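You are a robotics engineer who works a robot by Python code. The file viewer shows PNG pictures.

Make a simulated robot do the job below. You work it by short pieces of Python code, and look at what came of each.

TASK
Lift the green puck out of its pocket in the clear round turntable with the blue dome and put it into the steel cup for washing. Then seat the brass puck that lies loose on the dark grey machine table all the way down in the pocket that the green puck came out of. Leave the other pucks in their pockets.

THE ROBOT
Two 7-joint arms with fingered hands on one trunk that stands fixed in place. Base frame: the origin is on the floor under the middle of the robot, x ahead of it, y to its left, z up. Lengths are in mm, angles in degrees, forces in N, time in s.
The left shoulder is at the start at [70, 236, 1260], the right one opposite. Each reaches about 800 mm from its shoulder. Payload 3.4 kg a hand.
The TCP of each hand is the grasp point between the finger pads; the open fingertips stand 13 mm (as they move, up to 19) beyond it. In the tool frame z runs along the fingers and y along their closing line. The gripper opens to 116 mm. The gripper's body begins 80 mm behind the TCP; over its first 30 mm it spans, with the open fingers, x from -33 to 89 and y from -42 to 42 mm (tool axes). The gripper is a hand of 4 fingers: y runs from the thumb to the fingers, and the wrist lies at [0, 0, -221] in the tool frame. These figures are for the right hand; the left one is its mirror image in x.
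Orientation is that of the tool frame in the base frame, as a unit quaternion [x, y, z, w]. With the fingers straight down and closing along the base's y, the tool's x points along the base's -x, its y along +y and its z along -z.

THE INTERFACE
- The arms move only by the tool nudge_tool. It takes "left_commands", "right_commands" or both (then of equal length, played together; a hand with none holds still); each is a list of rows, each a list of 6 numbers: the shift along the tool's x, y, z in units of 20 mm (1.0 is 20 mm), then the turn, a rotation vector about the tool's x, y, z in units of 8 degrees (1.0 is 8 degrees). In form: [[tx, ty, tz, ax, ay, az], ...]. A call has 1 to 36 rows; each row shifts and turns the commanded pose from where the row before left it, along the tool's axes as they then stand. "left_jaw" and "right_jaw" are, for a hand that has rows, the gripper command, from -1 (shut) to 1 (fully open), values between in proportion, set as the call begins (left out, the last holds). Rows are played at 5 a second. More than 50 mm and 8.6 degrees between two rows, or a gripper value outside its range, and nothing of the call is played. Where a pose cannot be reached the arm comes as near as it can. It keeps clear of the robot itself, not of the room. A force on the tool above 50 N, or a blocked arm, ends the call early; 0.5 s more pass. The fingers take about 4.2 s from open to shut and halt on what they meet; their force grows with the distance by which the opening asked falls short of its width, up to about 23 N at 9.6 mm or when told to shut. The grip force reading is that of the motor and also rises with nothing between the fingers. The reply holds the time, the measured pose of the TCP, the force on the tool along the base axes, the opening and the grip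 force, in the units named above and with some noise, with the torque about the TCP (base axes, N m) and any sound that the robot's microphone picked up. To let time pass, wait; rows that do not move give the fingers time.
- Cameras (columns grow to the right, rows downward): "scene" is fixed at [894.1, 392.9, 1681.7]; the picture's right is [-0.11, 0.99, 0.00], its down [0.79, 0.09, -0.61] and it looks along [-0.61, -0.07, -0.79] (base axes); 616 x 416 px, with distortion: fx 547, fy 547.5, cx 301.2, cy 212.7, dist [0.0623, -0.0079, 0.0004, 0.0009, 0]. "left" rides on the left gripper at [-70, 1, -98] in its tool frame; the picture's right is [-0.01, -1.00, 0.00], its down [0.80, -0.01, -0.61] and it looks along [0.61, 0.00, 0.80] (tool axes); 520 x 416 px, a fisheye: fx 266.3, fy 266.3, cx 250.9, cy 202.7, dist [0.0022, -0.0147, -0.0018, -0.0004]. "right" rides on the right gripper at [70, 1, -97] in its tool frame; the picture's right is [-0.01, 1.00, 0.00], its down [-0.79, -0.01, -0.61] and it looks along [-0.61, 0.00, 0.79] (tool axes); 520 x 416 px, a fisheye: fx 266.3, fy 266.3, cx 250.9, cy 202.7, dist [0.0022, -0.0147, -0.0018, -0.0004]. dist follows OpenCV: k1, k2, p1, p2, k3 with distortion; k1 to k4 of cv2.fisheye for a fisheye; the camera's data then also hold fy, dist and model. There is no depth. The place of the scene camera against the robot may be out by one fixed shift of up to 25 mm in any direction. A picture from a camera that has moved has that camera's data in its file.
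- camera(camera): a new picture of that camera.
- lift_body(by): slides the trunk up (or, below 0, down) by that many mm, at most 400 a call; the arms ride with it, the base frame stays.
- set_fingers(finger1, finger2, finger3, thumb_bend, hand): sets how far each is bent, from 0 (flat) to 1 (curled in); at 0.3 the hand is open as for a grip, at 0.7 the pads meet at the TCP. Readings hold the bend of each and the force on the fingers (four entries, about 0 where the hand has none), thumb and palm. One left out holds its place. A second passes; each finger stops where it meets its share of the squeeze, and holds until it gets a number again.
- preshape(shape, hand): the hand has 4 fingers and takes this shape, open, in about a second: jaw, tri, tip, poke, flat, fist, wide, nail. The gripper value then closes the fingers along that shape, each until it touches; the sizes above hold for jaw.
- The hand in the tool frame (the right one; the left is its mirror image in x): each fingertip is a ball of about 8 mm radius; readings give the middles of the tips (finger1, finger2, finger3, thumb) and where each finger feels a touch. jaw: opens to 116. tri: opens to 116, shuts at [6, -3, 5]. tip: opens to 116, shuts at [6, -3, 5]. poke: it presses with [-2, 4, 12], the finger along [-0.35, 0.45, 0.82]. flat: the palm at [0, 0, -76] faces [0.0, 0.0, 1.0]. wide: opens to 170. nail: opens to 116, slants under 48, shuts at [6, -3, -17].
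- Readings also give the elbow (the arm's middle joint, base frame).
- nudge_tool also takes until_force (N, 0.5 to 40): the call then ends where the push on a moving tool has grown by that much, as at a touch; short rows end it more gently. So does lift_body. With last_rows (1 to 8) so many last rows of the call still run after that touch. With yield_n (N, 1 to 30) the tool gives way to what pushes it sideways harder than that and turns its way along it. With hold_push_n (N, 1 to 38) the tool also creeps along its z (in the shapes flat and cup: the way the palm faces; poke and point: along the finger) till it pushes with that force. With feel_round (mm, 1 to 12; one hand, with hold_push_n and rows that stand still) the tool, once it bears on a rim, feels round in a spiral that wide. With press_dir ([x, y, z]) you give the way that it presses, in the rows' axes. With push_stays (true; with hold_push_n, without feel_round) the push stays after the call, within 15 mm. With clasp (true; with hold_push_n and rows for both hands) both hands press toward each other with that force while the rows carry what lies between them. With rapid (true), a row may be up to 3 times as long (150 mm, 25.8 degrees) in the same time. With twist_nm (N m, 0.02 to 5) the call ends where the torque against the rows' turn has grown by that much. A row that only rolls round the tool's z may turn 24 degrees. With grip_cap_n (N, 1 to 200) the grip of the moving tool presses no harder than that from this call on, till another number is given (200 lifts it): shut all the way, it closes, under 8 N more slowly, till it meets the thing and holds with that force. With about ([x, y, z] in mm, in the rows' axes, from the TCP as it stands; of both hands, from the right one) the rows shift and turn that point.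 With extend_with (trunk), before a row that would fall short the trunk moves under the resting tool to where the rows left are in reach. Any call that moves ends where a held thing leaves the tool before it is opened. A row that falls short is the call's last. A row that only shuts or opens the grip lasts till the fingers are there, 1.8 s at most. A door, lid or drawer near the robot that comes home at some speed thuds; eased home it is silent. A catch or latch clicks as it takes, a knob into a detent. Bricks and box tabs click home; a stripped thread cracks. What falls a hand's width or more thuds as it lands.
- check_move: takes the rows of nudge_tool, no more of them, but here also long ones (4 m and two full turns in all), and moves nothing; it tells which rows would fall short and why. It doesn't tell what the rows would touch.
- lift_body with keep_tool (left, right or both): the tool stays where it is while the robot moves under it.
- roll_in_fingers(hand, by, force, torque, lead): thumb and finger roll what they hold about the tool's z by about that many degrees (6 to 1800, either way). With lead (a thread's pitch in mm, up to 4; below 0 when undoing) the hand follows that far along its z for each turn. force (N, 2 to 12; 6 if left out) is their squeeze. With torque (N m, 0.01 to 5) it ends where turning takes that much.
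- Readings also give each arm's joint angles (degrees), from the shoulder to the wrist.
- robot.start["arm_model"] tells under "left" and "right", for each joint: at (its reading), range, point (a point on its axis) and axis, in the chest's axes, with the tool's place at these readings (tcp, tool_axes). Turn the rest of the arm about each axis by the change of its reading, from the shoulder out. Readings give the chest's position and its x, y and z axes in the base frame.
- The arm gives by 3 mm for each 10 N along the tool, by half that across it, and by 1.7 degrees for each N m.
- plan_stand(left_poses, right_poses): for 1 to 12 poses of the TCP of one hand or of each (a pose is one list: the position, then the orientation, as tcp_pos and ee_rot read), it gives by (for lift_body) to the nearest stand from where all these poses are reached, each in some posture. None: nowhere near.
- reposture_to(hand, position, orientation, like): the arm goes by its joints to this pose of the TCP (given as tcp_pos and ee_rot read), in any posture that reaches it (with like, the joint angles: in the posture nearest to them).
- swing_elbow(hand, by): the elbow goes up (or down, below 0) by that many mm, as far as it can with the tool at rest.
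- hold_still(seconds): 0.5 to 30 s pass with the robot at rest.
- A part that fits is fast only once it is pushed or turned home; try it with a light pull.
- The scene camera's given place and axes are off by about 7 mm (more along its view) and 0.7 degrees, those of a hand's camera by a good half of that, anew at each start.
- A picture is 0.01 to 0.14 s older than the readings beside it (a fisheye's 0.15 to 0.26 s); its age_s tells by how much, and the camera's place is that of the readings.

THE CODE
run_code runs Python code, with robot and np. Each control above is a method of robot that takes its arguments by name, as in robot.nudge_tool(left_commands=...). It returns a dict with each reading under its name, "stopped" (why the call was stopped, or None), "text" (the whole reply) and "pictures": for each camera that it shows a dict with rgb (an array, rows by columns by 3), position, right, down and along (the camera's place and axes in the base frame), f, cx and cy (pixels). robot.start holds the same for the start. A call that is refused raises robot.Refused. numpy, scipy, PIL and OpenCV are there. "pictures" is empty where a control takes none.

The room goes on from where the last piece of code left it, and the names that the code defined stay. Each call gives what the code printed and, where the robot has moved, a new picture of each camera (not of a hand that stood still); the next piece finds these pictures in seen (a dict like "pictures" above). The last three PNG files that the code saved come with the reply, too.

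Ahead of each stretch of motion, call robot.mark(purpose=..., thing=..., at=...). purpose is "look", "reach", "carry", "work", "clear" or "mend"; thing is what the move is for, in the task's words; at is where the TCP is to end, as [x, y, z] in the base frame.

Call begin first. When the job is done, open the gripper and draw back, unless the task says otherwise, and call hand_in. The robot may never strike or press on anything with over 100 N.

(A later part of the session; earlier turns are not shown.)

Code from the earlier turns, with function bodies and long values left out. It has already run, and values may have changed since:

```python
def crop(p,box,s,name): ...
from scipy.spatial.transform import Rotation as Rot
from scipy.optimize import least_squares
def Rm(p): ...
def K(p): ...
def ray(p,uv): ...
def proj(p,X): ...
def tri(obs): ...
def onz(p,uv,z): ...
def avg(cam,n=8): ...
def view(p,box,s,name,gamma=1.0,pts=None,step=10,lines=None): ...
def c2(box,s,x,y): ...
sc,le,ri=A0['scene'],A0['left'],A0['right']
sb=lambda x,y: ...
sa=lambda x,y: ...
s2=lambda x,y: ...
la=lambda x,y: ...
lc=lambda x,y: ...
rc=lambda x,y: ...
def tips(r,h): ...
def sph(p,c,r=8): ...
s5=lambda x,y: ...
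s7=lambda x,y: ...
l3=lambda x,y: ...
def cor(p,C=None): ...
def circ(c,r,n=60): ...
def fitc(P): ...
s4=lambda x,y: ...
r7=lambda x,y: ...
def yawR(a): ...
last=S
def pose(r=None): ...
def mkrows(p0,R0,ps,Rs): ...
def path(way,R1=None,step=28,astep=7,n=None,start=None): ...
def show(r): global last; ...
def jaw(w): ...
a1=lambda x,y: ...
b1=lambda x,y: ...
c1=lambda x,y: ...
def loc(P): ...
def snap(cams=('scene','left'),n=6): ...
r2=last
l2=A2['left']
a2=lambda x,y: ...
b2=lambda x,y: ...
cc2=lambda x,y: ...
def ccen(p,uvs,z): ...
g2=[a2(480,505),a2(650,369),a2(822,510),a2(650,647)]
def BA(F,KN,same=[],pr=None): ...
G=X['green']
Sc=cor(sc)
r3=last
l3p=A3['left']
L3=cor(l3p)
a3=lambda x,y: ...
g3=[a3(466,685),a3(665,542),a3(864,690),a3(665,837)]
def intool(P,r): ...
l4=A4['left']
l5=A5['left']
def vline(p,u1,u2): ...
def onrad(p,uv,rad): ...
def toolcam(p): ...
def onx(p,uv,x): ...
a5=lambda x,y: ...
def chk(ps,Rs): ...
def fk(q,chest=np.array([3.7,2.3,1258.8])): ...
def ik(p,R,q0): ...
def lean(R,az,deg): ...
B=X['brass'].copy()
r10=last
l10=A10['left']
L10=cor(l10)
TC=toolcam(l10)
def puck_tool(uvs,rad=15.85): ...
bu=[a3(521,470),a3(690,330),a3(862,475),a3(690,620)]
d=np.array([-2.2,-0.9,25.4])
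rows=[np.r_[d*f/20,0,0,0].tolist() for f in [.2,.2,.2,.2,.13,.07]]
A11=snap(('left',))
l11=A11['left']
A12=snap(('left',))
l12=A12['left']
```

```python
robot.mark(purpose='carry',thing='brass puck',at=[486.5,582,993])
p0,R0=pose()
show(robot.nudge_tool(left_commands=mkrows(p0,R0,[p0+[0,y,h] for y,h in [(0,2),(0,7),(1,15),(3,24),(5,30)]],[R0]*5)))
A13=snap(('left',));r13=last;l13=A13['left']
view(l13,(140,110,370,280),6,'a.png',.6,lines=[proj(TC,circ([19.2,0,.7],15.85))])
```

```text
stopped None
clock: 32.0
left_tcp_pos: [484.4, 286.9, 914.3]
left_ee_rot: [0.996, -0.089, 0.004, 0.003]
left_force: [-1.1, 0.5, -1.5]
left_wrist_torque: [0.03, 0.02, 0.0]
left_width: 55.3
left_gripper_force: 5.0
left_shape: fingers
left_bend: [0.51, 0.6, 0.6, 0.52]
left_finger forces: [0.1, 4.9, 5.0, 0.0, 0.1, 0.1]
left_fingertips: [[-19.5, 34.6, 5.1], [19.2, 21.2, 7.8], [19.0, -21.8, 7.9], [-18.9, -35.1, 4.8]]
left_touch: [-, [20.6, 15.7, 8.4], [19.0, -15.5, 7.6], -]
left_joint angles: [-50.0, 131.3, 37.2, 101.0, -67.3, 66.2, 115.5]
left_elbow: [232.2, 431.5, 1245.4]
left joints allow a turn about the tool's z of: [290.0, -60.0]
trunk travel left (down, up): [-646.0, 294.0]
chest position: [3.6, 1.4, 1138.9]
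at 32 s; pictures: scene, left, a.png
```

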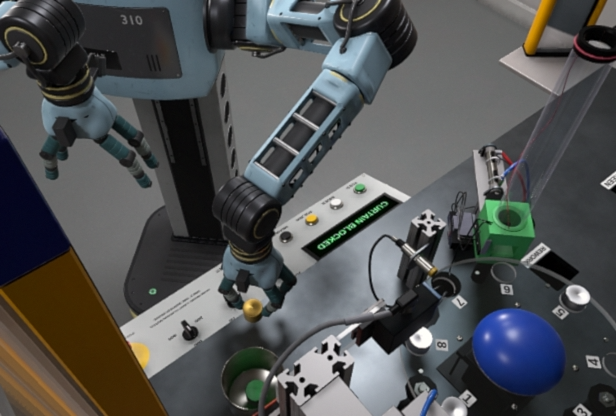

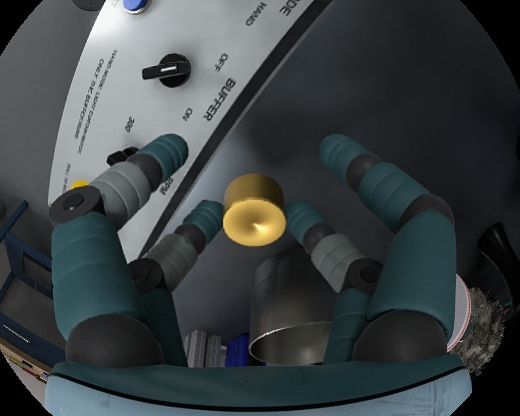

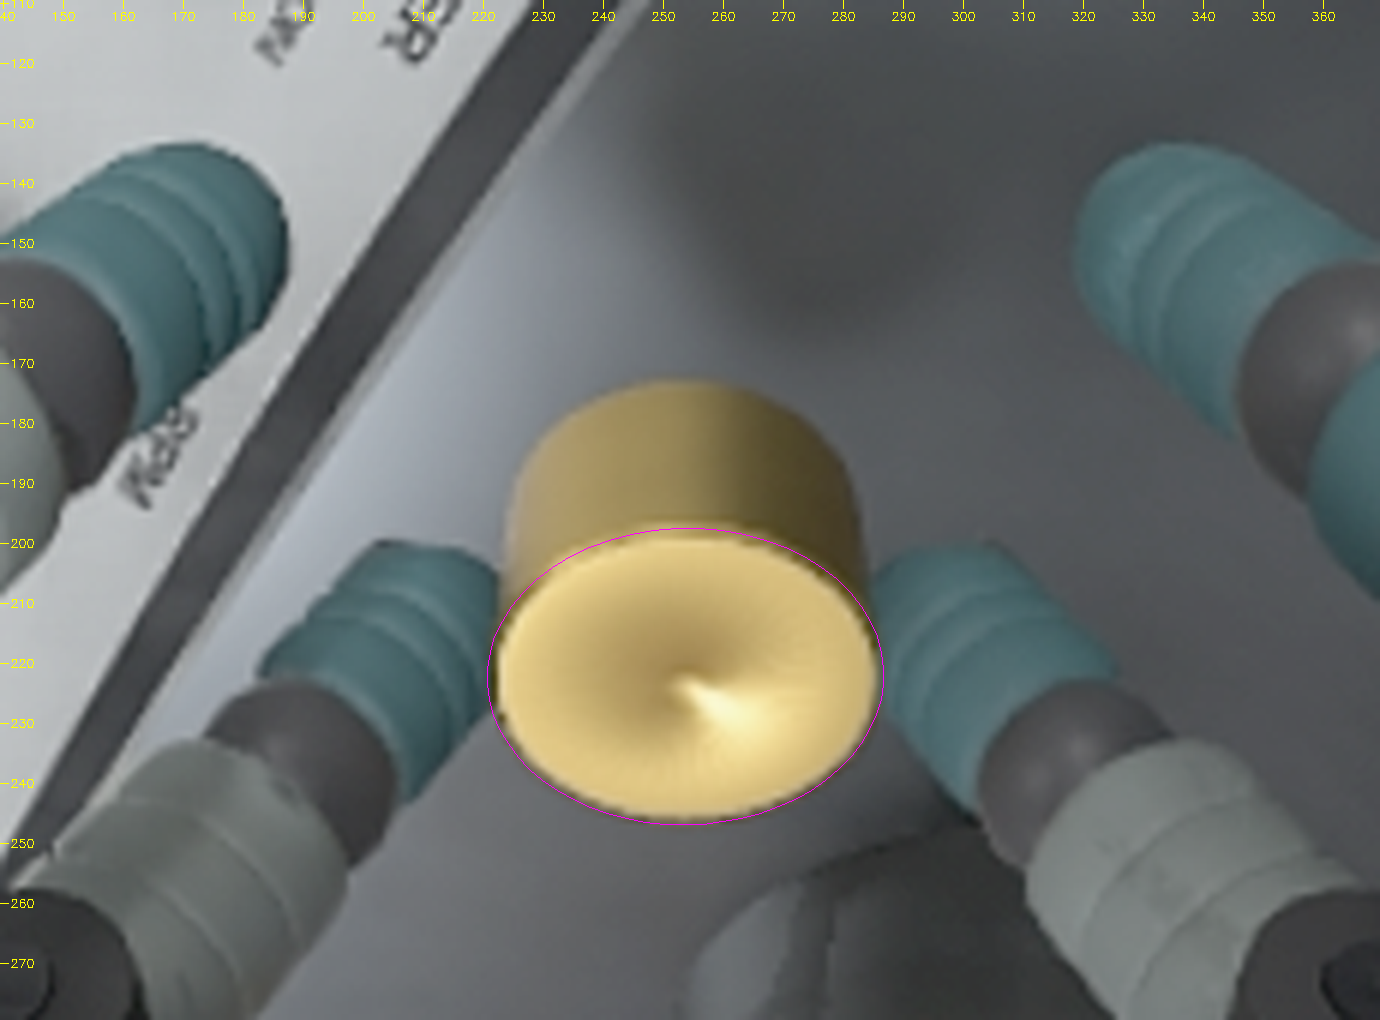

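```python
rows=path([[470,370,1040],[418,495,1075],[485.9,581.6,1062],[485.9,581.6,1030]],yawR(45),step=26,astep=7)
t=robot.check_move(left_commands=rows)['text'];print(len(rows),t)
if t.startswith('every'):
    show(robot.nudge_tool(left_commands=rows+[[0]*6]*2))
A14=snap();r14=last;l14=A14['left'];L14=cor(l14)
view(l14,(140,100,370,270),6,'a.png',.6,lines=[proj(TC,circ([19.2,0,.7],15.85))])
```

```text
24 every row is in reach
left fingertips at the last pose, as now bent (base frame): [[472.0, 619.0, 1024.0], [455.0, 582.0, 1021.0], [486.0, 552.0, 1021.0], [522.0, 570.0, 1024.0]]
stopped None
clock: 37.3
left_tcp_pos: [484.9, 582.5, 1028.4]
left_ee_rot: [-0.383, 0.924, 0.002, 0.001]
left_force: [0.7, 0.3, -1.7]
left_mean force: [-0.13, -0.18, -1.83]
left_wrist_torque: [0.05, -0.01, 0.0]
left_width: 54.8
left_gripper_force: 4.7
left_shape: fingers
left_bend: [0.51, 0.6, 0.6, 0.52]
left_finger forces: [0.0, 5.0, 4.9, 0.1, 0.0, 0.0]
left_fingertips: [[-19.5, 34.6, 5.1], [19.2, 21.2, 7.8], [19.0, -21.8, 7.9], [-18.9, -35.1, 4.8]]
left_touch: [-, [18.4, 16.1, 7.2], [18.7, -15.8, 8.6], -]
left_joint angles: [-49.2, 119.7, 42.0, 50.8, -68.7, 93.3, -61.9]
left_elbow: [198.1, 463.3, 1222.5]
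left joints allow a turn about the tool's z of: [110.0, -240.0]
trunk travel left (down, up): [-646.0, 294.0]
chest position: [4.9, 2.4, 1139.4]
at 37 s; pictures: scene, left, a.png
```

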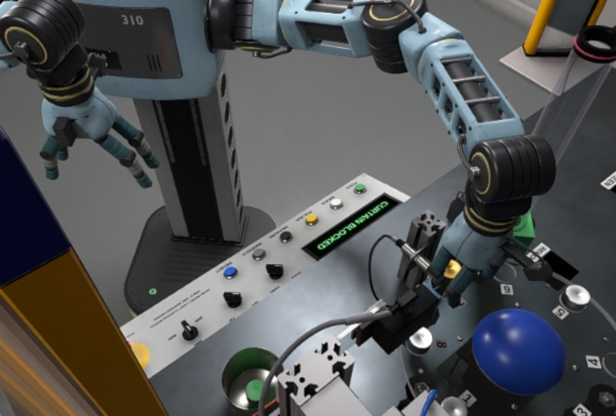

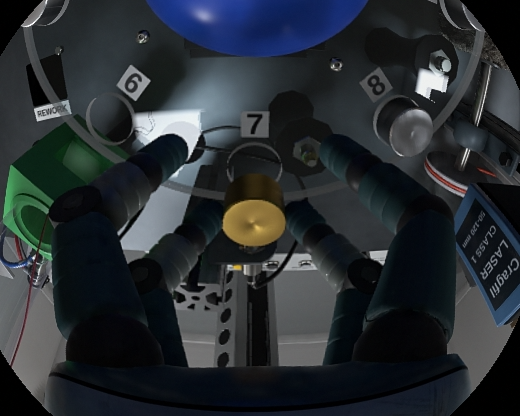

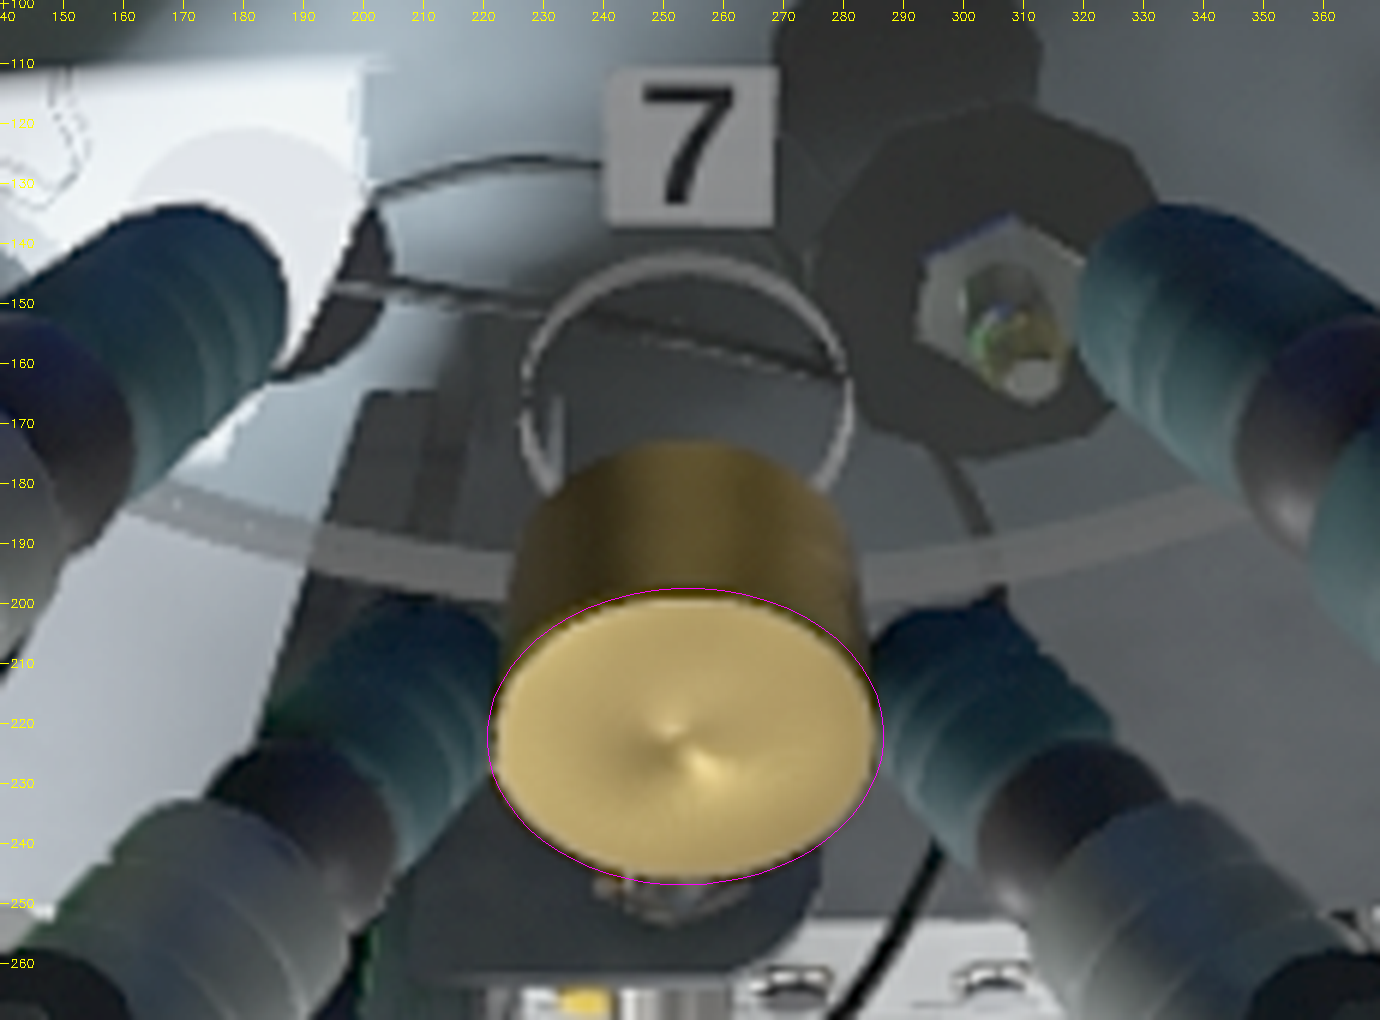

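```python
from scipy.ndimage import map_coordinates,gaussian_filter
def quad(p,c0):
    g=gaussian_filter(p['rgb'].astype(float).mean(2),.5);c=np.array(c0,float)
    for w in (3.0,1.5):
        Ls=[]
        for i in range(4):
            a,b=c[i],c[(i+1)%4];t=(b-a)/np.linalg.norm(b-a);n=np.array([t[1],-t[0]])
            if n@((a+b)/2-c.mean(0))<0:n=-n
            P=[]
            for f in np.linspace(.15,.85,14):
                s=np.arange(-w-1,w+1.01,.1);q=a+f*(b-a)+np.outer(s,n);v=map_coordinates(g,[q[:,1],q[:,0]],order=3);dv=-np.gradient(v)
                k=10+np.argmax(dv[10:-10]);ww=np.maximum(dv[k-10:k+11],0)**2;P.append((q[k-10:k+11]*ww[:,None]).sum(0)/ww.sum())
            P=np.array(P);m=P.mean(0);nn=np.linalg.svd(P-m)[2][1];Ls.append((nn,nn@m))
        c=np.array([np.linalg.solve([Ls[i-1][0],Ls[i][0]],[Ls[i-1][1],Ls[i][1]]) for i in range(4)])
    return c
Q3=[[b2(390,235),b2(490,314),b2(425,416),b2(331,339)],[a3(566,156),a3(783,155),a3(775,345),a3(570,344)],[cc2(430,243),cc2(488,347),cc2(393,424),cc2(333,322)]]
W=np.array([[onz(L3,u,975.3) for u in quad(l3p,q)] for q in Q3])
def pnp(p):
    q0=cor(p)
    def mk(x):
        q=dict(q0);q['position']=q0['position']+x[:3];q['right'],q['down'],q['along']=(Rot.from_rotvec(np.radians(x[3:])).as_matrix()@Rm(q0)).T;return q
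    x=np.zeros(6)
    for it in range(2):
        U=np.concatenate([quad(p,proj(mk(x),w)) for w in W])
        o=least_squares(lambda x:np.r_[(proj(mk(x),W.reshape(-1,3))-U).ravel()/.25,x[:3]/2,x[3:]/.25],x,loss='soft_l1');x=o.x
    print('pnp',x.round(2),'rms px',(np.sqrt(np.mean(o.fun[:24]**2))*.25).round(2));return mk(x)
def w2t(q,P): return TC['position']+Rm(TC)@(Rm(q).T@(np.array(P)-q['position']))
Gw=np.array([471.9,568.5,992.1])
for nm,p in [('l2',l2),('l3',l3p),('l4',l4),('l5',l5),('l14',l14)]:
    q=pnp(p);print(nm,w2t(q,Gw).round(1),(w2t(q,Gw-[0,0,100])-w2t(q,Gw)).round(1))
q5,q14=pnp(l5),pnp(l14)
a14=lambda x,y:c2((140,100),6,x,y)
top14=[a14(516,420),a14(854,420),a14(685,271),a14(600,297),a14(770,297),a14(540,488),a14(832,486)]
top5=[a5(529,595),a5(838,595),a5(684,464),a5(590,703),a5(775,703)]
for z in [975.3,974,972.5,971]: print(z,fitc([onz(q14,u,z) for u in top14]),fitc([onz(q5,u,z) for u in top5]))
view(l14,(210,125,300,205),14,'a.png',.6,lines=[proj(q14,circ([471.9,568.5,z],17.3)) for z in (975.3,969.3)])
view(l5,(210,120,300,200),14,'b.png',.6,lines=[proj(q5,circ([471.9,568.5,z],17.3)) for z in (975.3,969.3)])
```

```text
pnp [ 0.23  1.95  0.12 -0.1   0.03  0.07] rms px 0.14
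l2 [18.9 -2.6 23.8] [  0.1  -0.2 100. ]
pnp [-0. -0.  0.  0. -0.  0.] rms px 0.0
l3 [19.8  1.6 -0.3] [ -0.   -0.4 100. ]
pnp [ 0.24  0.02 -1.39  0.09 -0.11 -0.  ] rms px 0.27
l4 [20.2  1.8 -1.6] [  0.3  -0.4 100. ]
pnp [-0.4   2.04 -1.81  0.07 -0.13  0.02] rms px 0.16
l5 [21.6 -0.3 52.8] [  0.5  -0.  100. ]
pnp [ 0.11  0.36 -1.43  0.07 -0.08  0.16] rms px 0.18
l14 [19.2 -0.4 34.7] [  0.7  -0.1 100. ]
pnp [-0.4   2.04 -1.81  0.07 -0.13  0.02] rms px 0.16
pnp [ 0.11  0.36 -1.43  0.07 -0.08  0.16] rms px 0.18
975.3 (array([472. , 568.3]), np.float64(17.6)) (array([472.3, 568.4]), np.float64(17.7))
974 (array([471.5, 567.8]), np.float64(17.8)) (array([471.9, 567.9]), np.float64(17.8))
972.5 (array([470.9, 567.1]), np.float64(18.0)) (array([471.3, 567.4]), np.float64(18.0))
971 (array([470.3, 566.5]), np.float64(18.2)) (array([470.8, 566.8]), np.float64(18.2))
at 37 s; pictures: a.png, b.png
```

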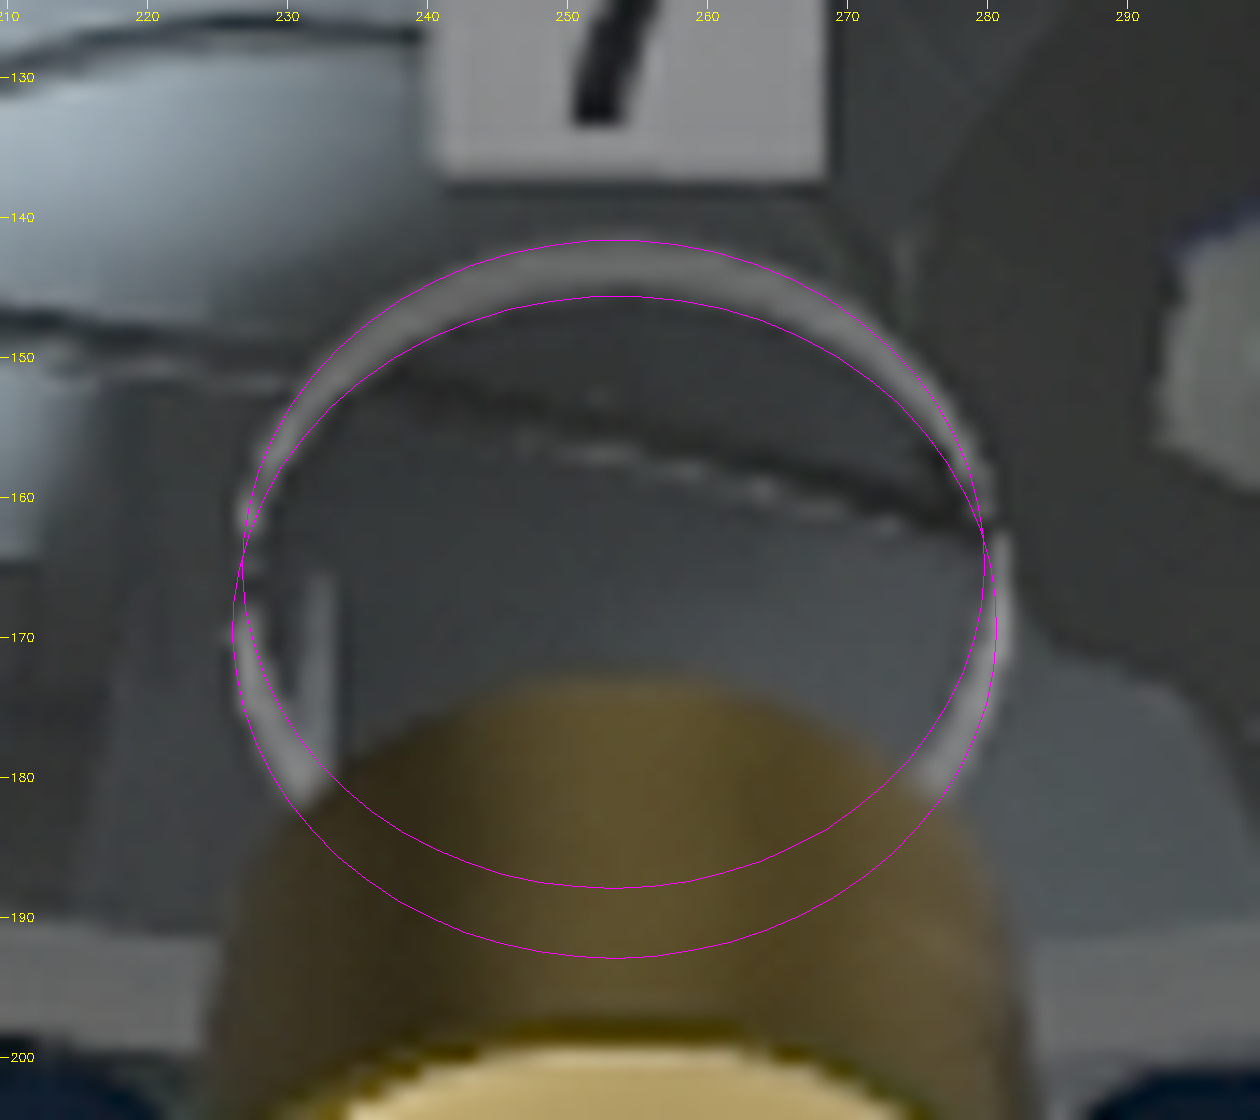

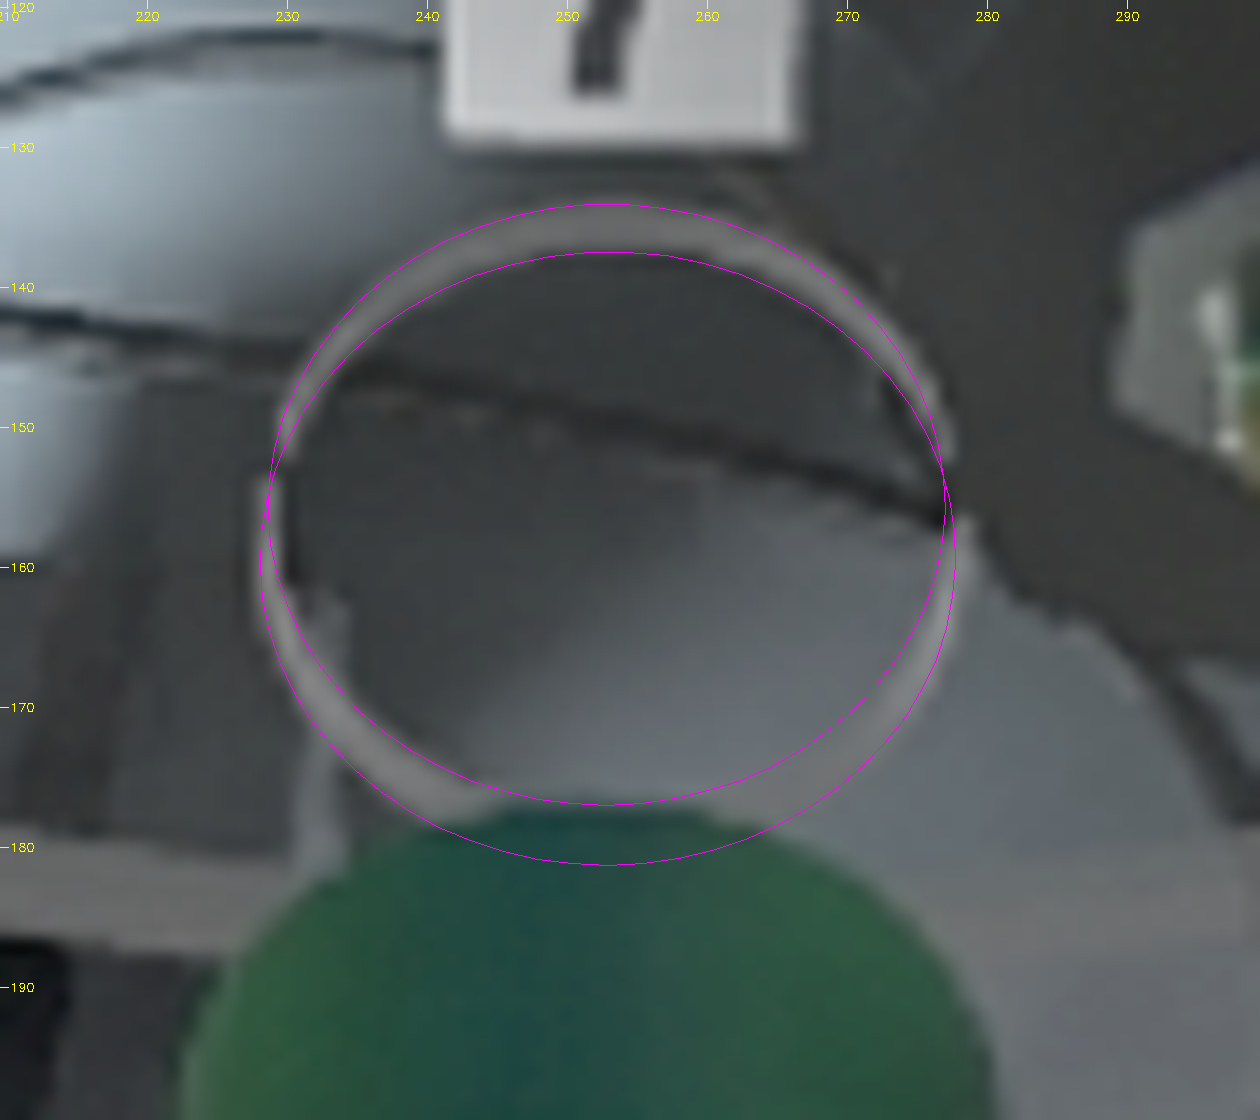

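```python
d=np.array([0.1,-0.6,25.5])
rows=[np.r_[d*f/20,0,0,0].tolist() for f in [.19,.19,.19,.19,.15,.09]]
show(robot.nudge_tool(left_commands=rows+[[0]*6]*2,until_force=4))
A15=snap(('left',));r15=last;l15=A15['left'];q15=pnp(l15)
Pw=np.array([472.05,568.35,992.1]);print(w2t(q15,Pw).round(1),w2t(q15,Pw-[0,0,16.8]).round(1))
view(l15,(140,110,370,280),6,'a.png',.6,lines=[proj(TC,circ([19.2,0,.7],15.85))]+[proj(q15,circ([*Pw[:2],z],17.4)) for z in (975.3,)])
```

```text
stopped None
clock: 39.1
left_tcp_pos: [486.6, 581.2, 1003.0]
left_ee_rot: [-0.385, 0.923, 0.001, 0.002]
left_force: [-0.2, 0.2, -2.4]
left_mean force: [-0.41, -0.04, -1.44]
left_wrist_torque: [0.02, -0.01, -0.02]
left_width: 54.8
left_gripper_force: 4.6
left_shape: fingers
left_bend: [0.51, 0.6, 0.6, 0.52]
left_finger forces: [0.0, 4.9, 4.9, 0.0, 0.1, 0.0]
left_fingertips: [[-19.5, 34.6, 5.1], [19.2, 21.2, 7.8], [19.0, -21.8, 7.9], [-18.9, -35.1, 4.8]]
left_touch: [-, [19.2, 16.1, 7.7], [19.0, -16.0, 7.7], -]
left_joint angles: [-50.7, 118.4, 41.1, 53.3, -68.5, 90.0, -60.8]
left_elbow: [199.1, 466.2, 1217.0]
left joints allow a turn about the tool's z of: [110.0, -240.0]
trunk travel left (down, up): [-646.0, 294.0]
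chest position: [5.0, 2.3, 1139.4]
pnp [ 0.3   0.96 -1.06  0.14  0.05  0.02] rms px 0.24
[18.9  1.3 10.6] [19.   1.3 27.4]
at 39 s; pictures: scene, left, a.png
```

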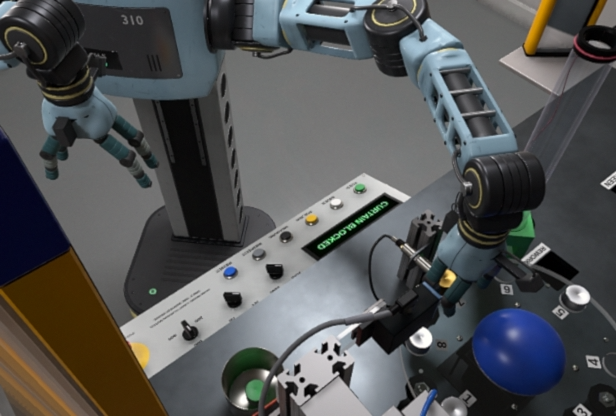

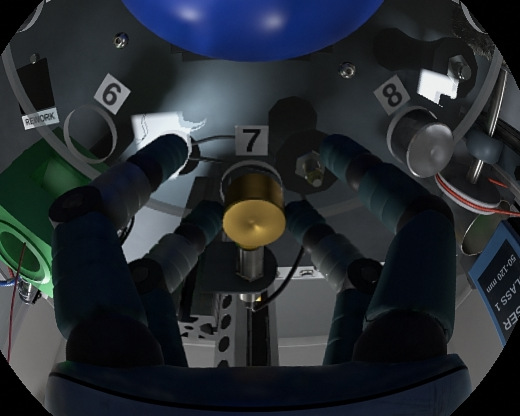

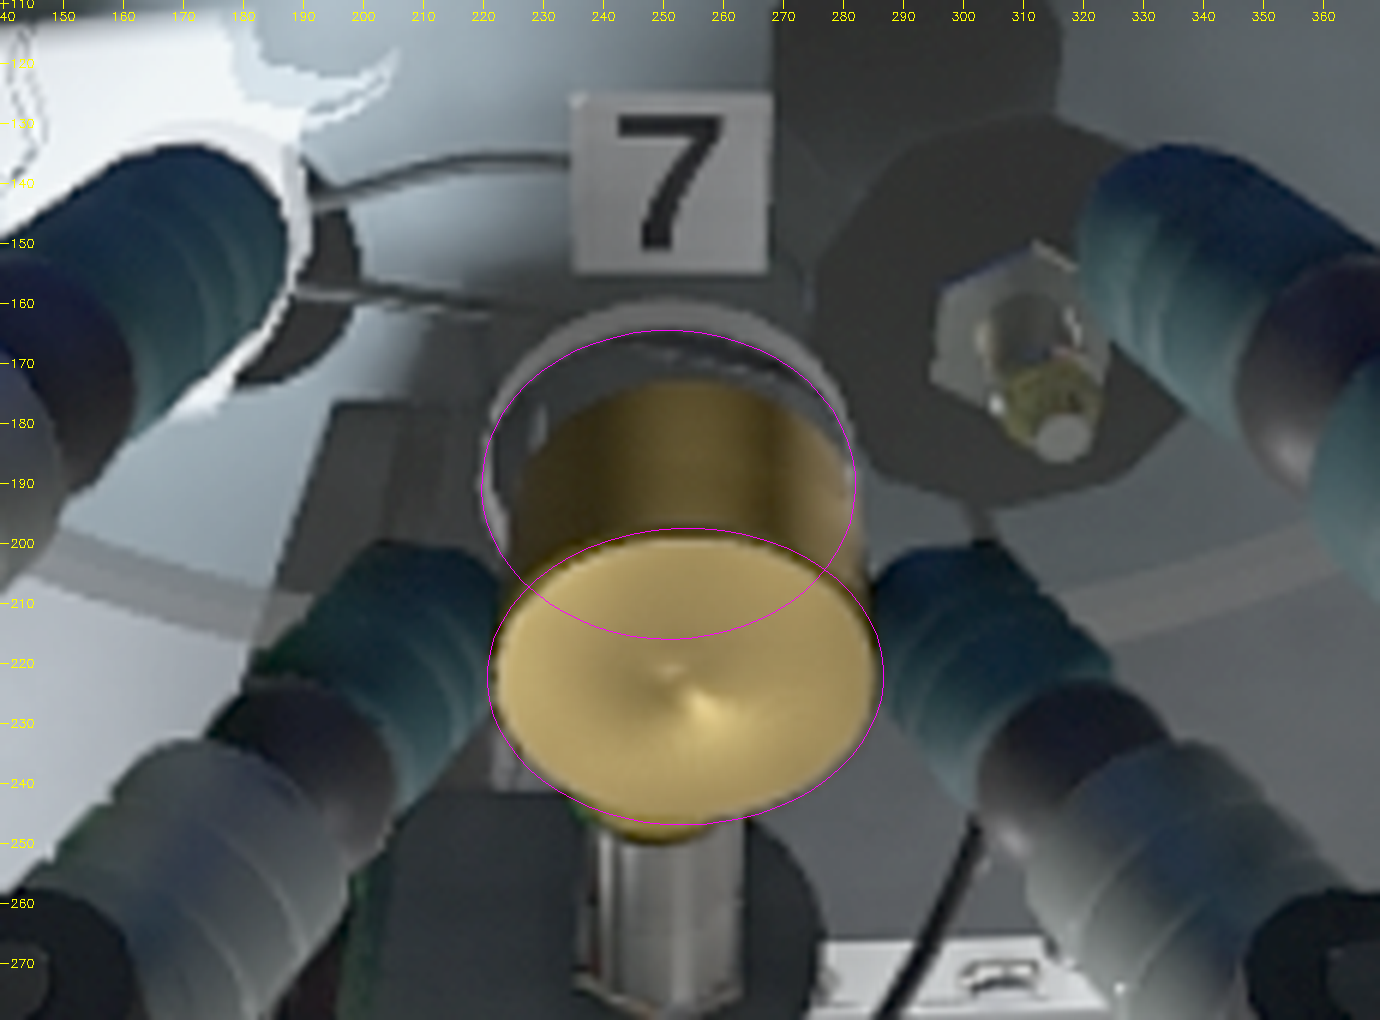

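```python
rows=[[-.1/20,.5/20,1.5/20,0,0,0],[-.1/20,.4/20,1.5/20,0,0,0]]+[[0,0,1.5/20,0,0,0]]*4+[[0,0,1/20,0,0,0]]*4
show(robot.nudge_tool(left_commands=rows,until_force=3.5))
A16=snap(('left',));r16=last;l16=A16['left'];q16=pnp(l16)
print(w2t(q16,Pw).round(1))
view(l16,(140,110,370,280),6,'a.png',.6,lines=[proj(q16,circ(Pw,15.85))])
```

```text
stopped stopped in row 10 (left hand): the force on the tool changed by as much as was asked; the commanded pose now lies on the row's line, as far along as the tool got
clock: 41.5
left_tcp_pos: [483.0, 581.0, 994.5]
left_ee_rot: [-0.385, 0.923, 0.001, 0.001]
left_force: [1.4, 0.5, 0.2]
left_wrist_torque: [-0.03, -0.01, 0.01]
left_width: 54.8
left_gripper_force: 4.7
left_shape: fingers
left_bend: [0.51, 0.6, 0.6, 0.52]
left_finger forces: [0.0, 4.6, 5.6, 0.0, 0.1, 0.0]
left_fingertips: [[-19.5, 34.6, 5.1], [19.2, 21.2, 7.8], [19.0, -21.8, 7.9], [-18.9, -35.1, 4.8]]
left_touch: [-, [19.0, 15.4, 8.2], [18.9, -16.4, 8.3], -]
left_joint angles: [-51.0, 117.6, 40.5, 54.3, -68.6, 88.9, -60.7]
left_elbow: [197.6, 468.9, 1213.4]
left joints allow a turn about the tool's z of: [110.0, -240.0]
trunk travel left (down, up): [-646.0, 294.0]
chest position: [5.1, 2.1, 1139.4]
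stopped in row 10 (left hand): the force on the tool changed by as much as was asked; the commanded pose now lies on the row's line, as far along as the tool got
pnp [ 0.51  0.22 -1.45 -0.03  0.11 -0.  ] rms px 0.15
[18.8 -0.9  1.3]
at 42 s; pictures: scene, left, a.png
```

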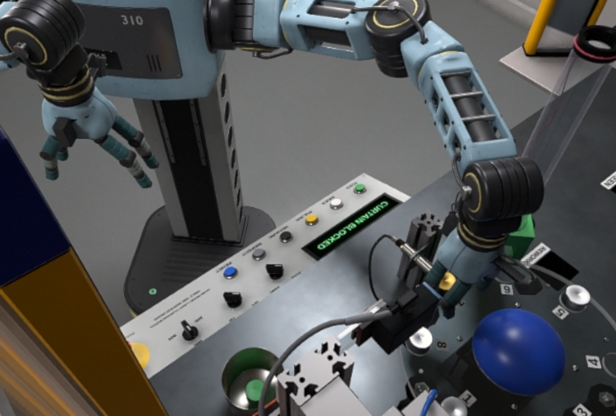

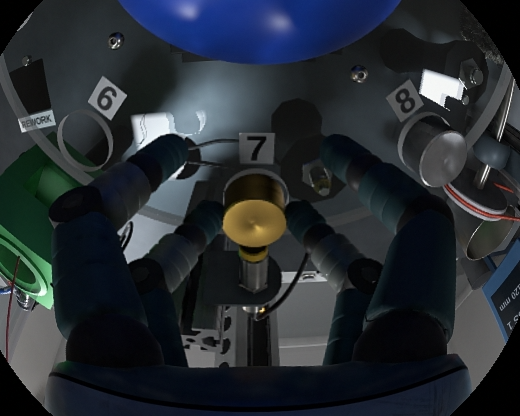

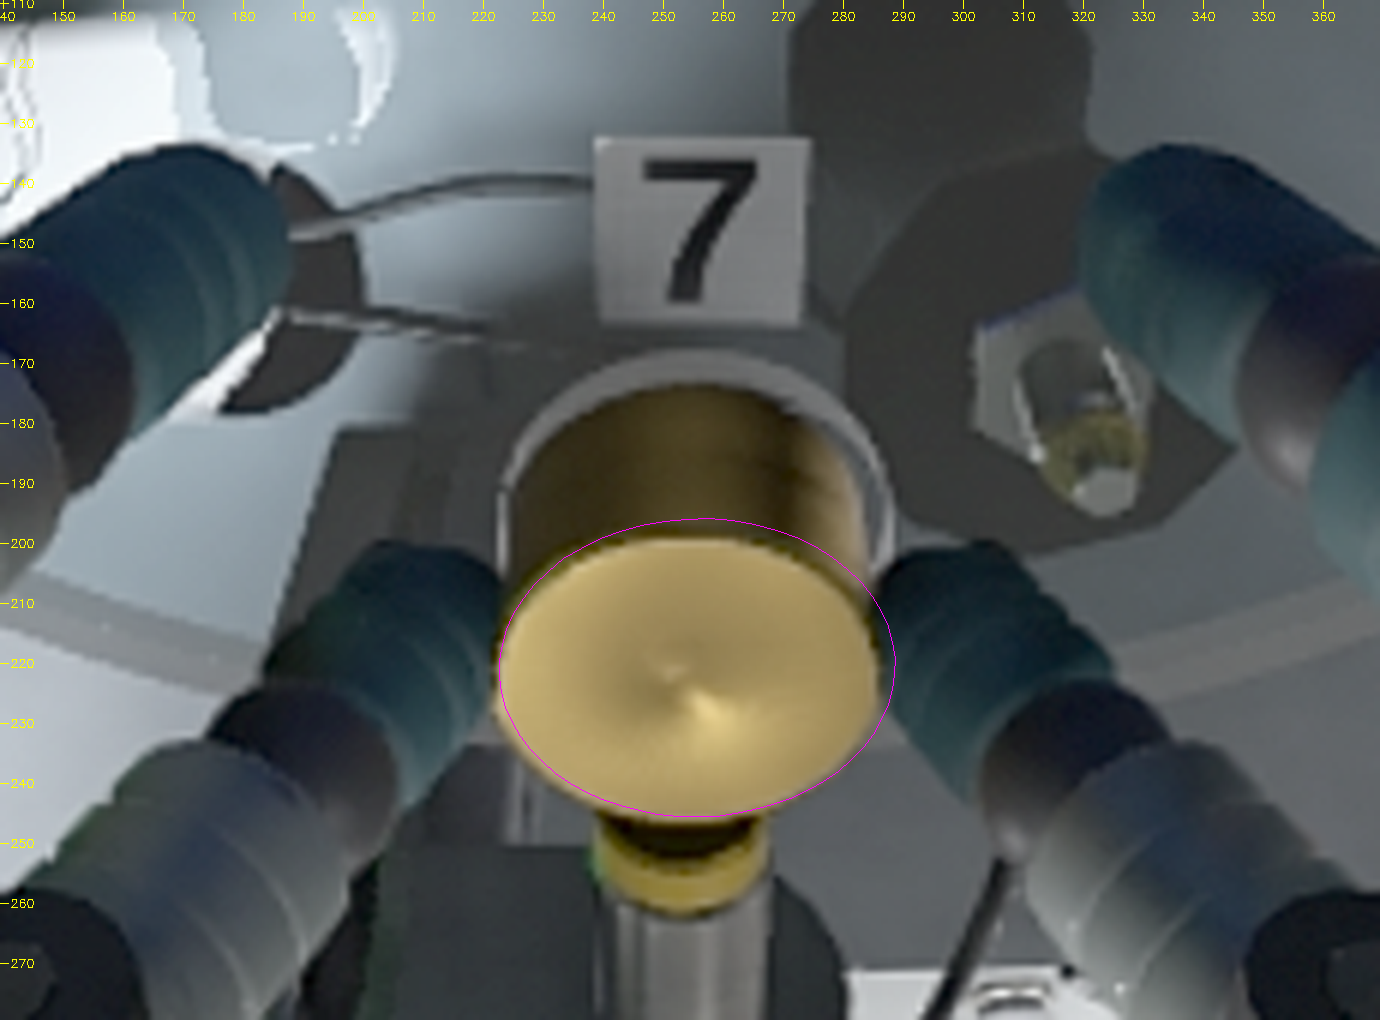

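```python
robot.mark(purpose='clear',thing='brass puck',at=[420,515,1130])
show(robot.set_fingers(finger2=0.515,finger3=0.515,hand='left'))
A17=snap(('left',),8);r17=last;l17=A17['left'];q17=pnp(l17)
print(w2t(q17,Pw).round(1))
view(l17,(205,155,305,265),11,'a.png',.55,lines=[proj(q17,circ(Pw,15.85))])
view(l3p,(202,158,302,268),11,'b.png',.55,lines=[proj(L3,circ(Pw,15.85))])
```

```text
stopped None
clock: 42.7
left_tcp_pos: [482.6, 581.2, 994.4]
left_ee_rot: [-0.383, 0.924, 0.002, 0.002]
left_force: [-0.7, 0.0, 0.6]
left_mean force: [0.33, 0.0, -0.03]
left_wrist_torque: [-0.01, 0.05, -0.01]
left_width: 54.8
left_gripper_force: 0.0
left_shape: fingers
left_bend: [0.51, 0.51, 0.51, 0.52]
left_finger forces: [0.0, 0.1, 0.0, 0.0, 0.0, 0.0]
left_fingertips: [[-19.5, 34.6, 5.1], [19.1, 34.8, 5.1], [18.7, -34.6, 4.6], [-18.9, -35.1, 4.8]]
left_joint angles: [-51.0, 117.6, 40.5, 54.2, -68.5, 88.9, -60.8]
left_elbow: [197.6, 468.9, 1213.4]
trunk travel left (down, up): [-646.0, 294.0]
chest position: [4.7, 2.1, 1139.4]
pnp [ 0.13  0.29 -1.31 -0.02  0.03  0.04] rms px 0.26
[18.5 -1.5  1.2]
at 43 s; pictures: scene, a.png, b.png
```

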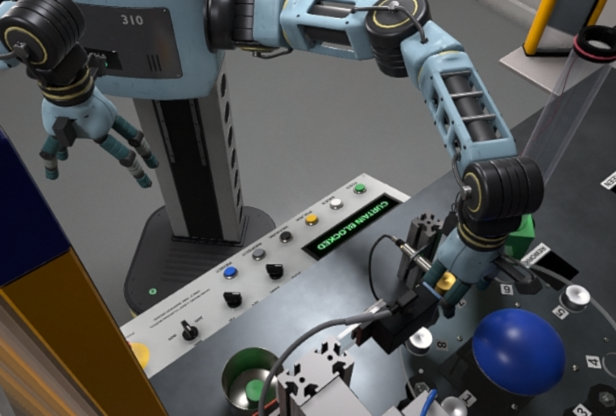

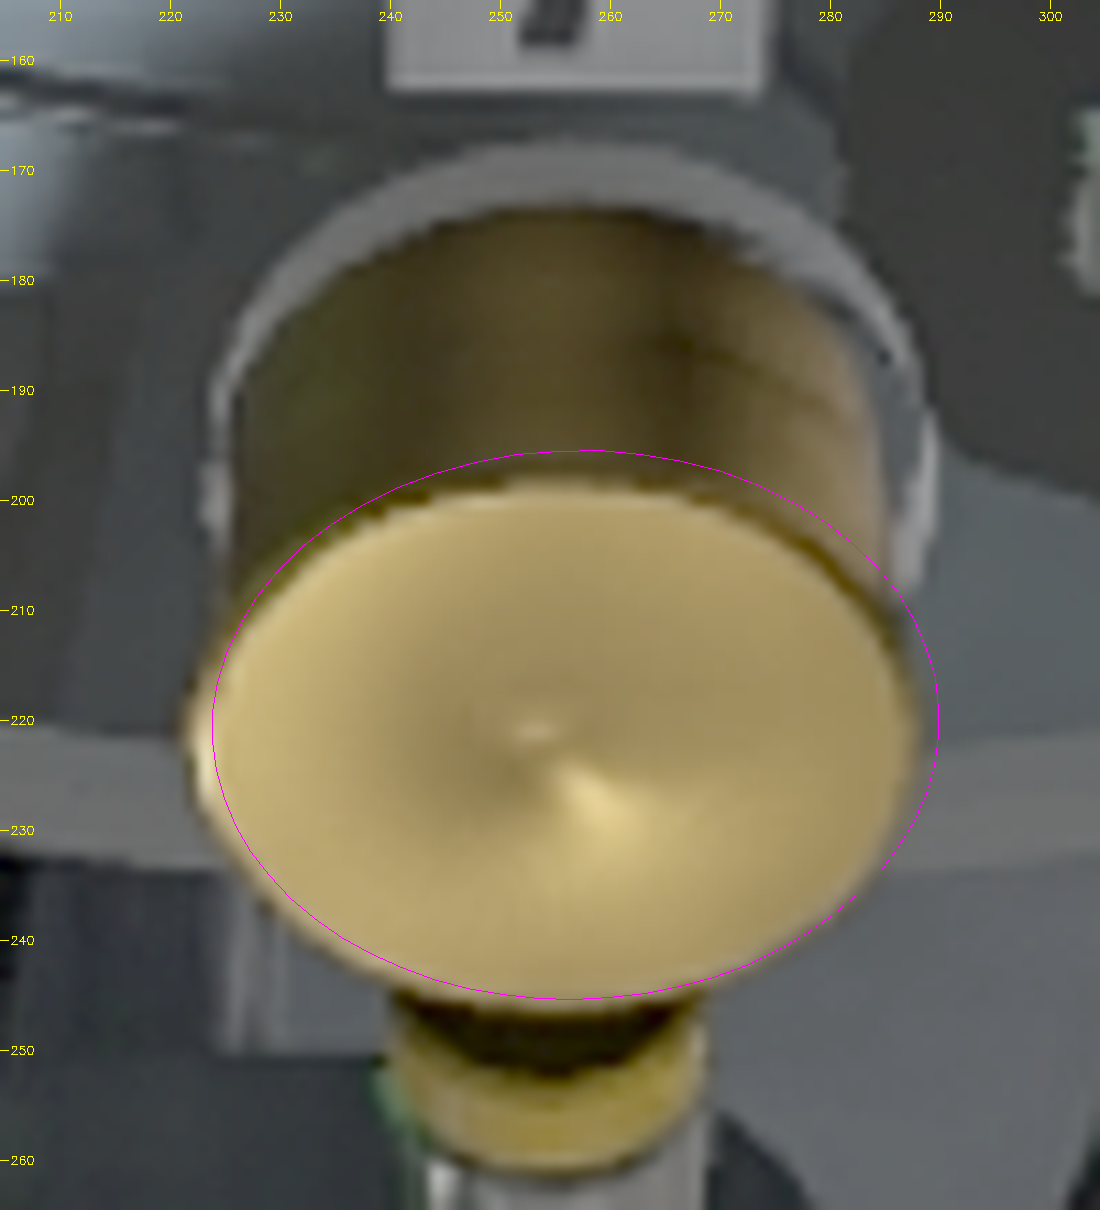

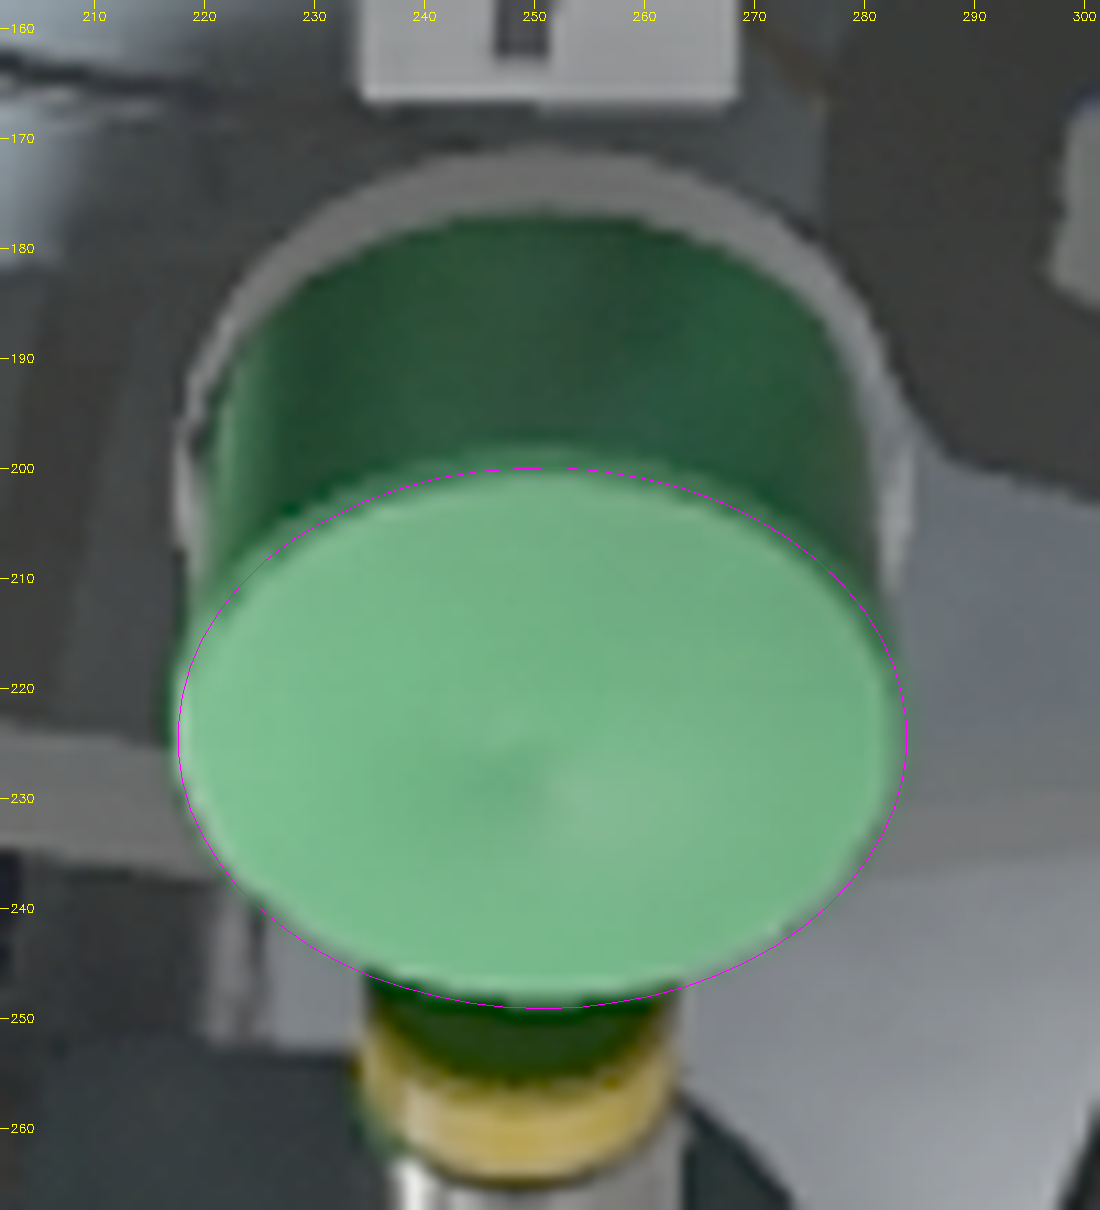

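```python
robot.mark(purpose='clear',thing='brass puck',at=[385,480,1150])
p0,R0=pose()
rows=path([p0+[0,0,70],[385,480,1150]],step=24)
t=robot.check_move(left_commands=rows)['text'];print(t)
if t.startswith('every'):
    show(robot.nudge_tool(left_commands=rows,left_jaw=1))
A18=snap(n=8);s18=A18['scene']
view(s18,(400,250,500,360),10,'a.png',.6,lines=[proj(Sc,circ(G,16))])
view(sc,(400,250,500,360),10,'b.png',.6,lines=[proj(Sc,circ(G,16))])
view(s18,(110,160,616,416),3,'c.png',.7,step=20)
```

```text
every row is in reach
left fingertips at the last pose, as now bent (base frame): [[375.0, 518.0, 1146.0], [348.0, 492.0, 1146.0], [398.0, 442.0, 1145.0], [425.0, 469.0, 1145.0]]
stopped None
clock: 45.8
left_tcp_pos: [386.9, 480.7, 1148.8]
left_ee_rot: [-0.383, 0.924, 0.002, 0.002]
left_force: [-0.2, -0.2, 0.4]
left_wrist_torque: [-0.03, 0.0, 0.0]
left_width: 115.6
left_gripper_force: 0.0
left_shape: tri
left_bend: [0.3, 0.3, 0.3, 0.3]
left_finger forces: [0.1, 0.1, 0.0, 0.0, 0.0, 0.0]
left_fingertips: [[-18.8, 66.3, 4.6], [19.5, 66.3, 4.8], [19.1, -66.5, 4.6], [-18.9, -66.0, 4.3]]
left_joint angles: [-4.3, 112.1, 26.6, 86.5, -68.1, 111.3, -38.1]
left_elbow: [104.2, 484.7, 1252.2]
left joints allow a turn about the tool's z of: [130.0, -230.0]
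trunk travel left (down, up): [-646.0, 294.0]
chest position: [1.8, 1.8, 1138.0]
at 46 s; pictures: scene, left, a.png, b.png, c.png
```

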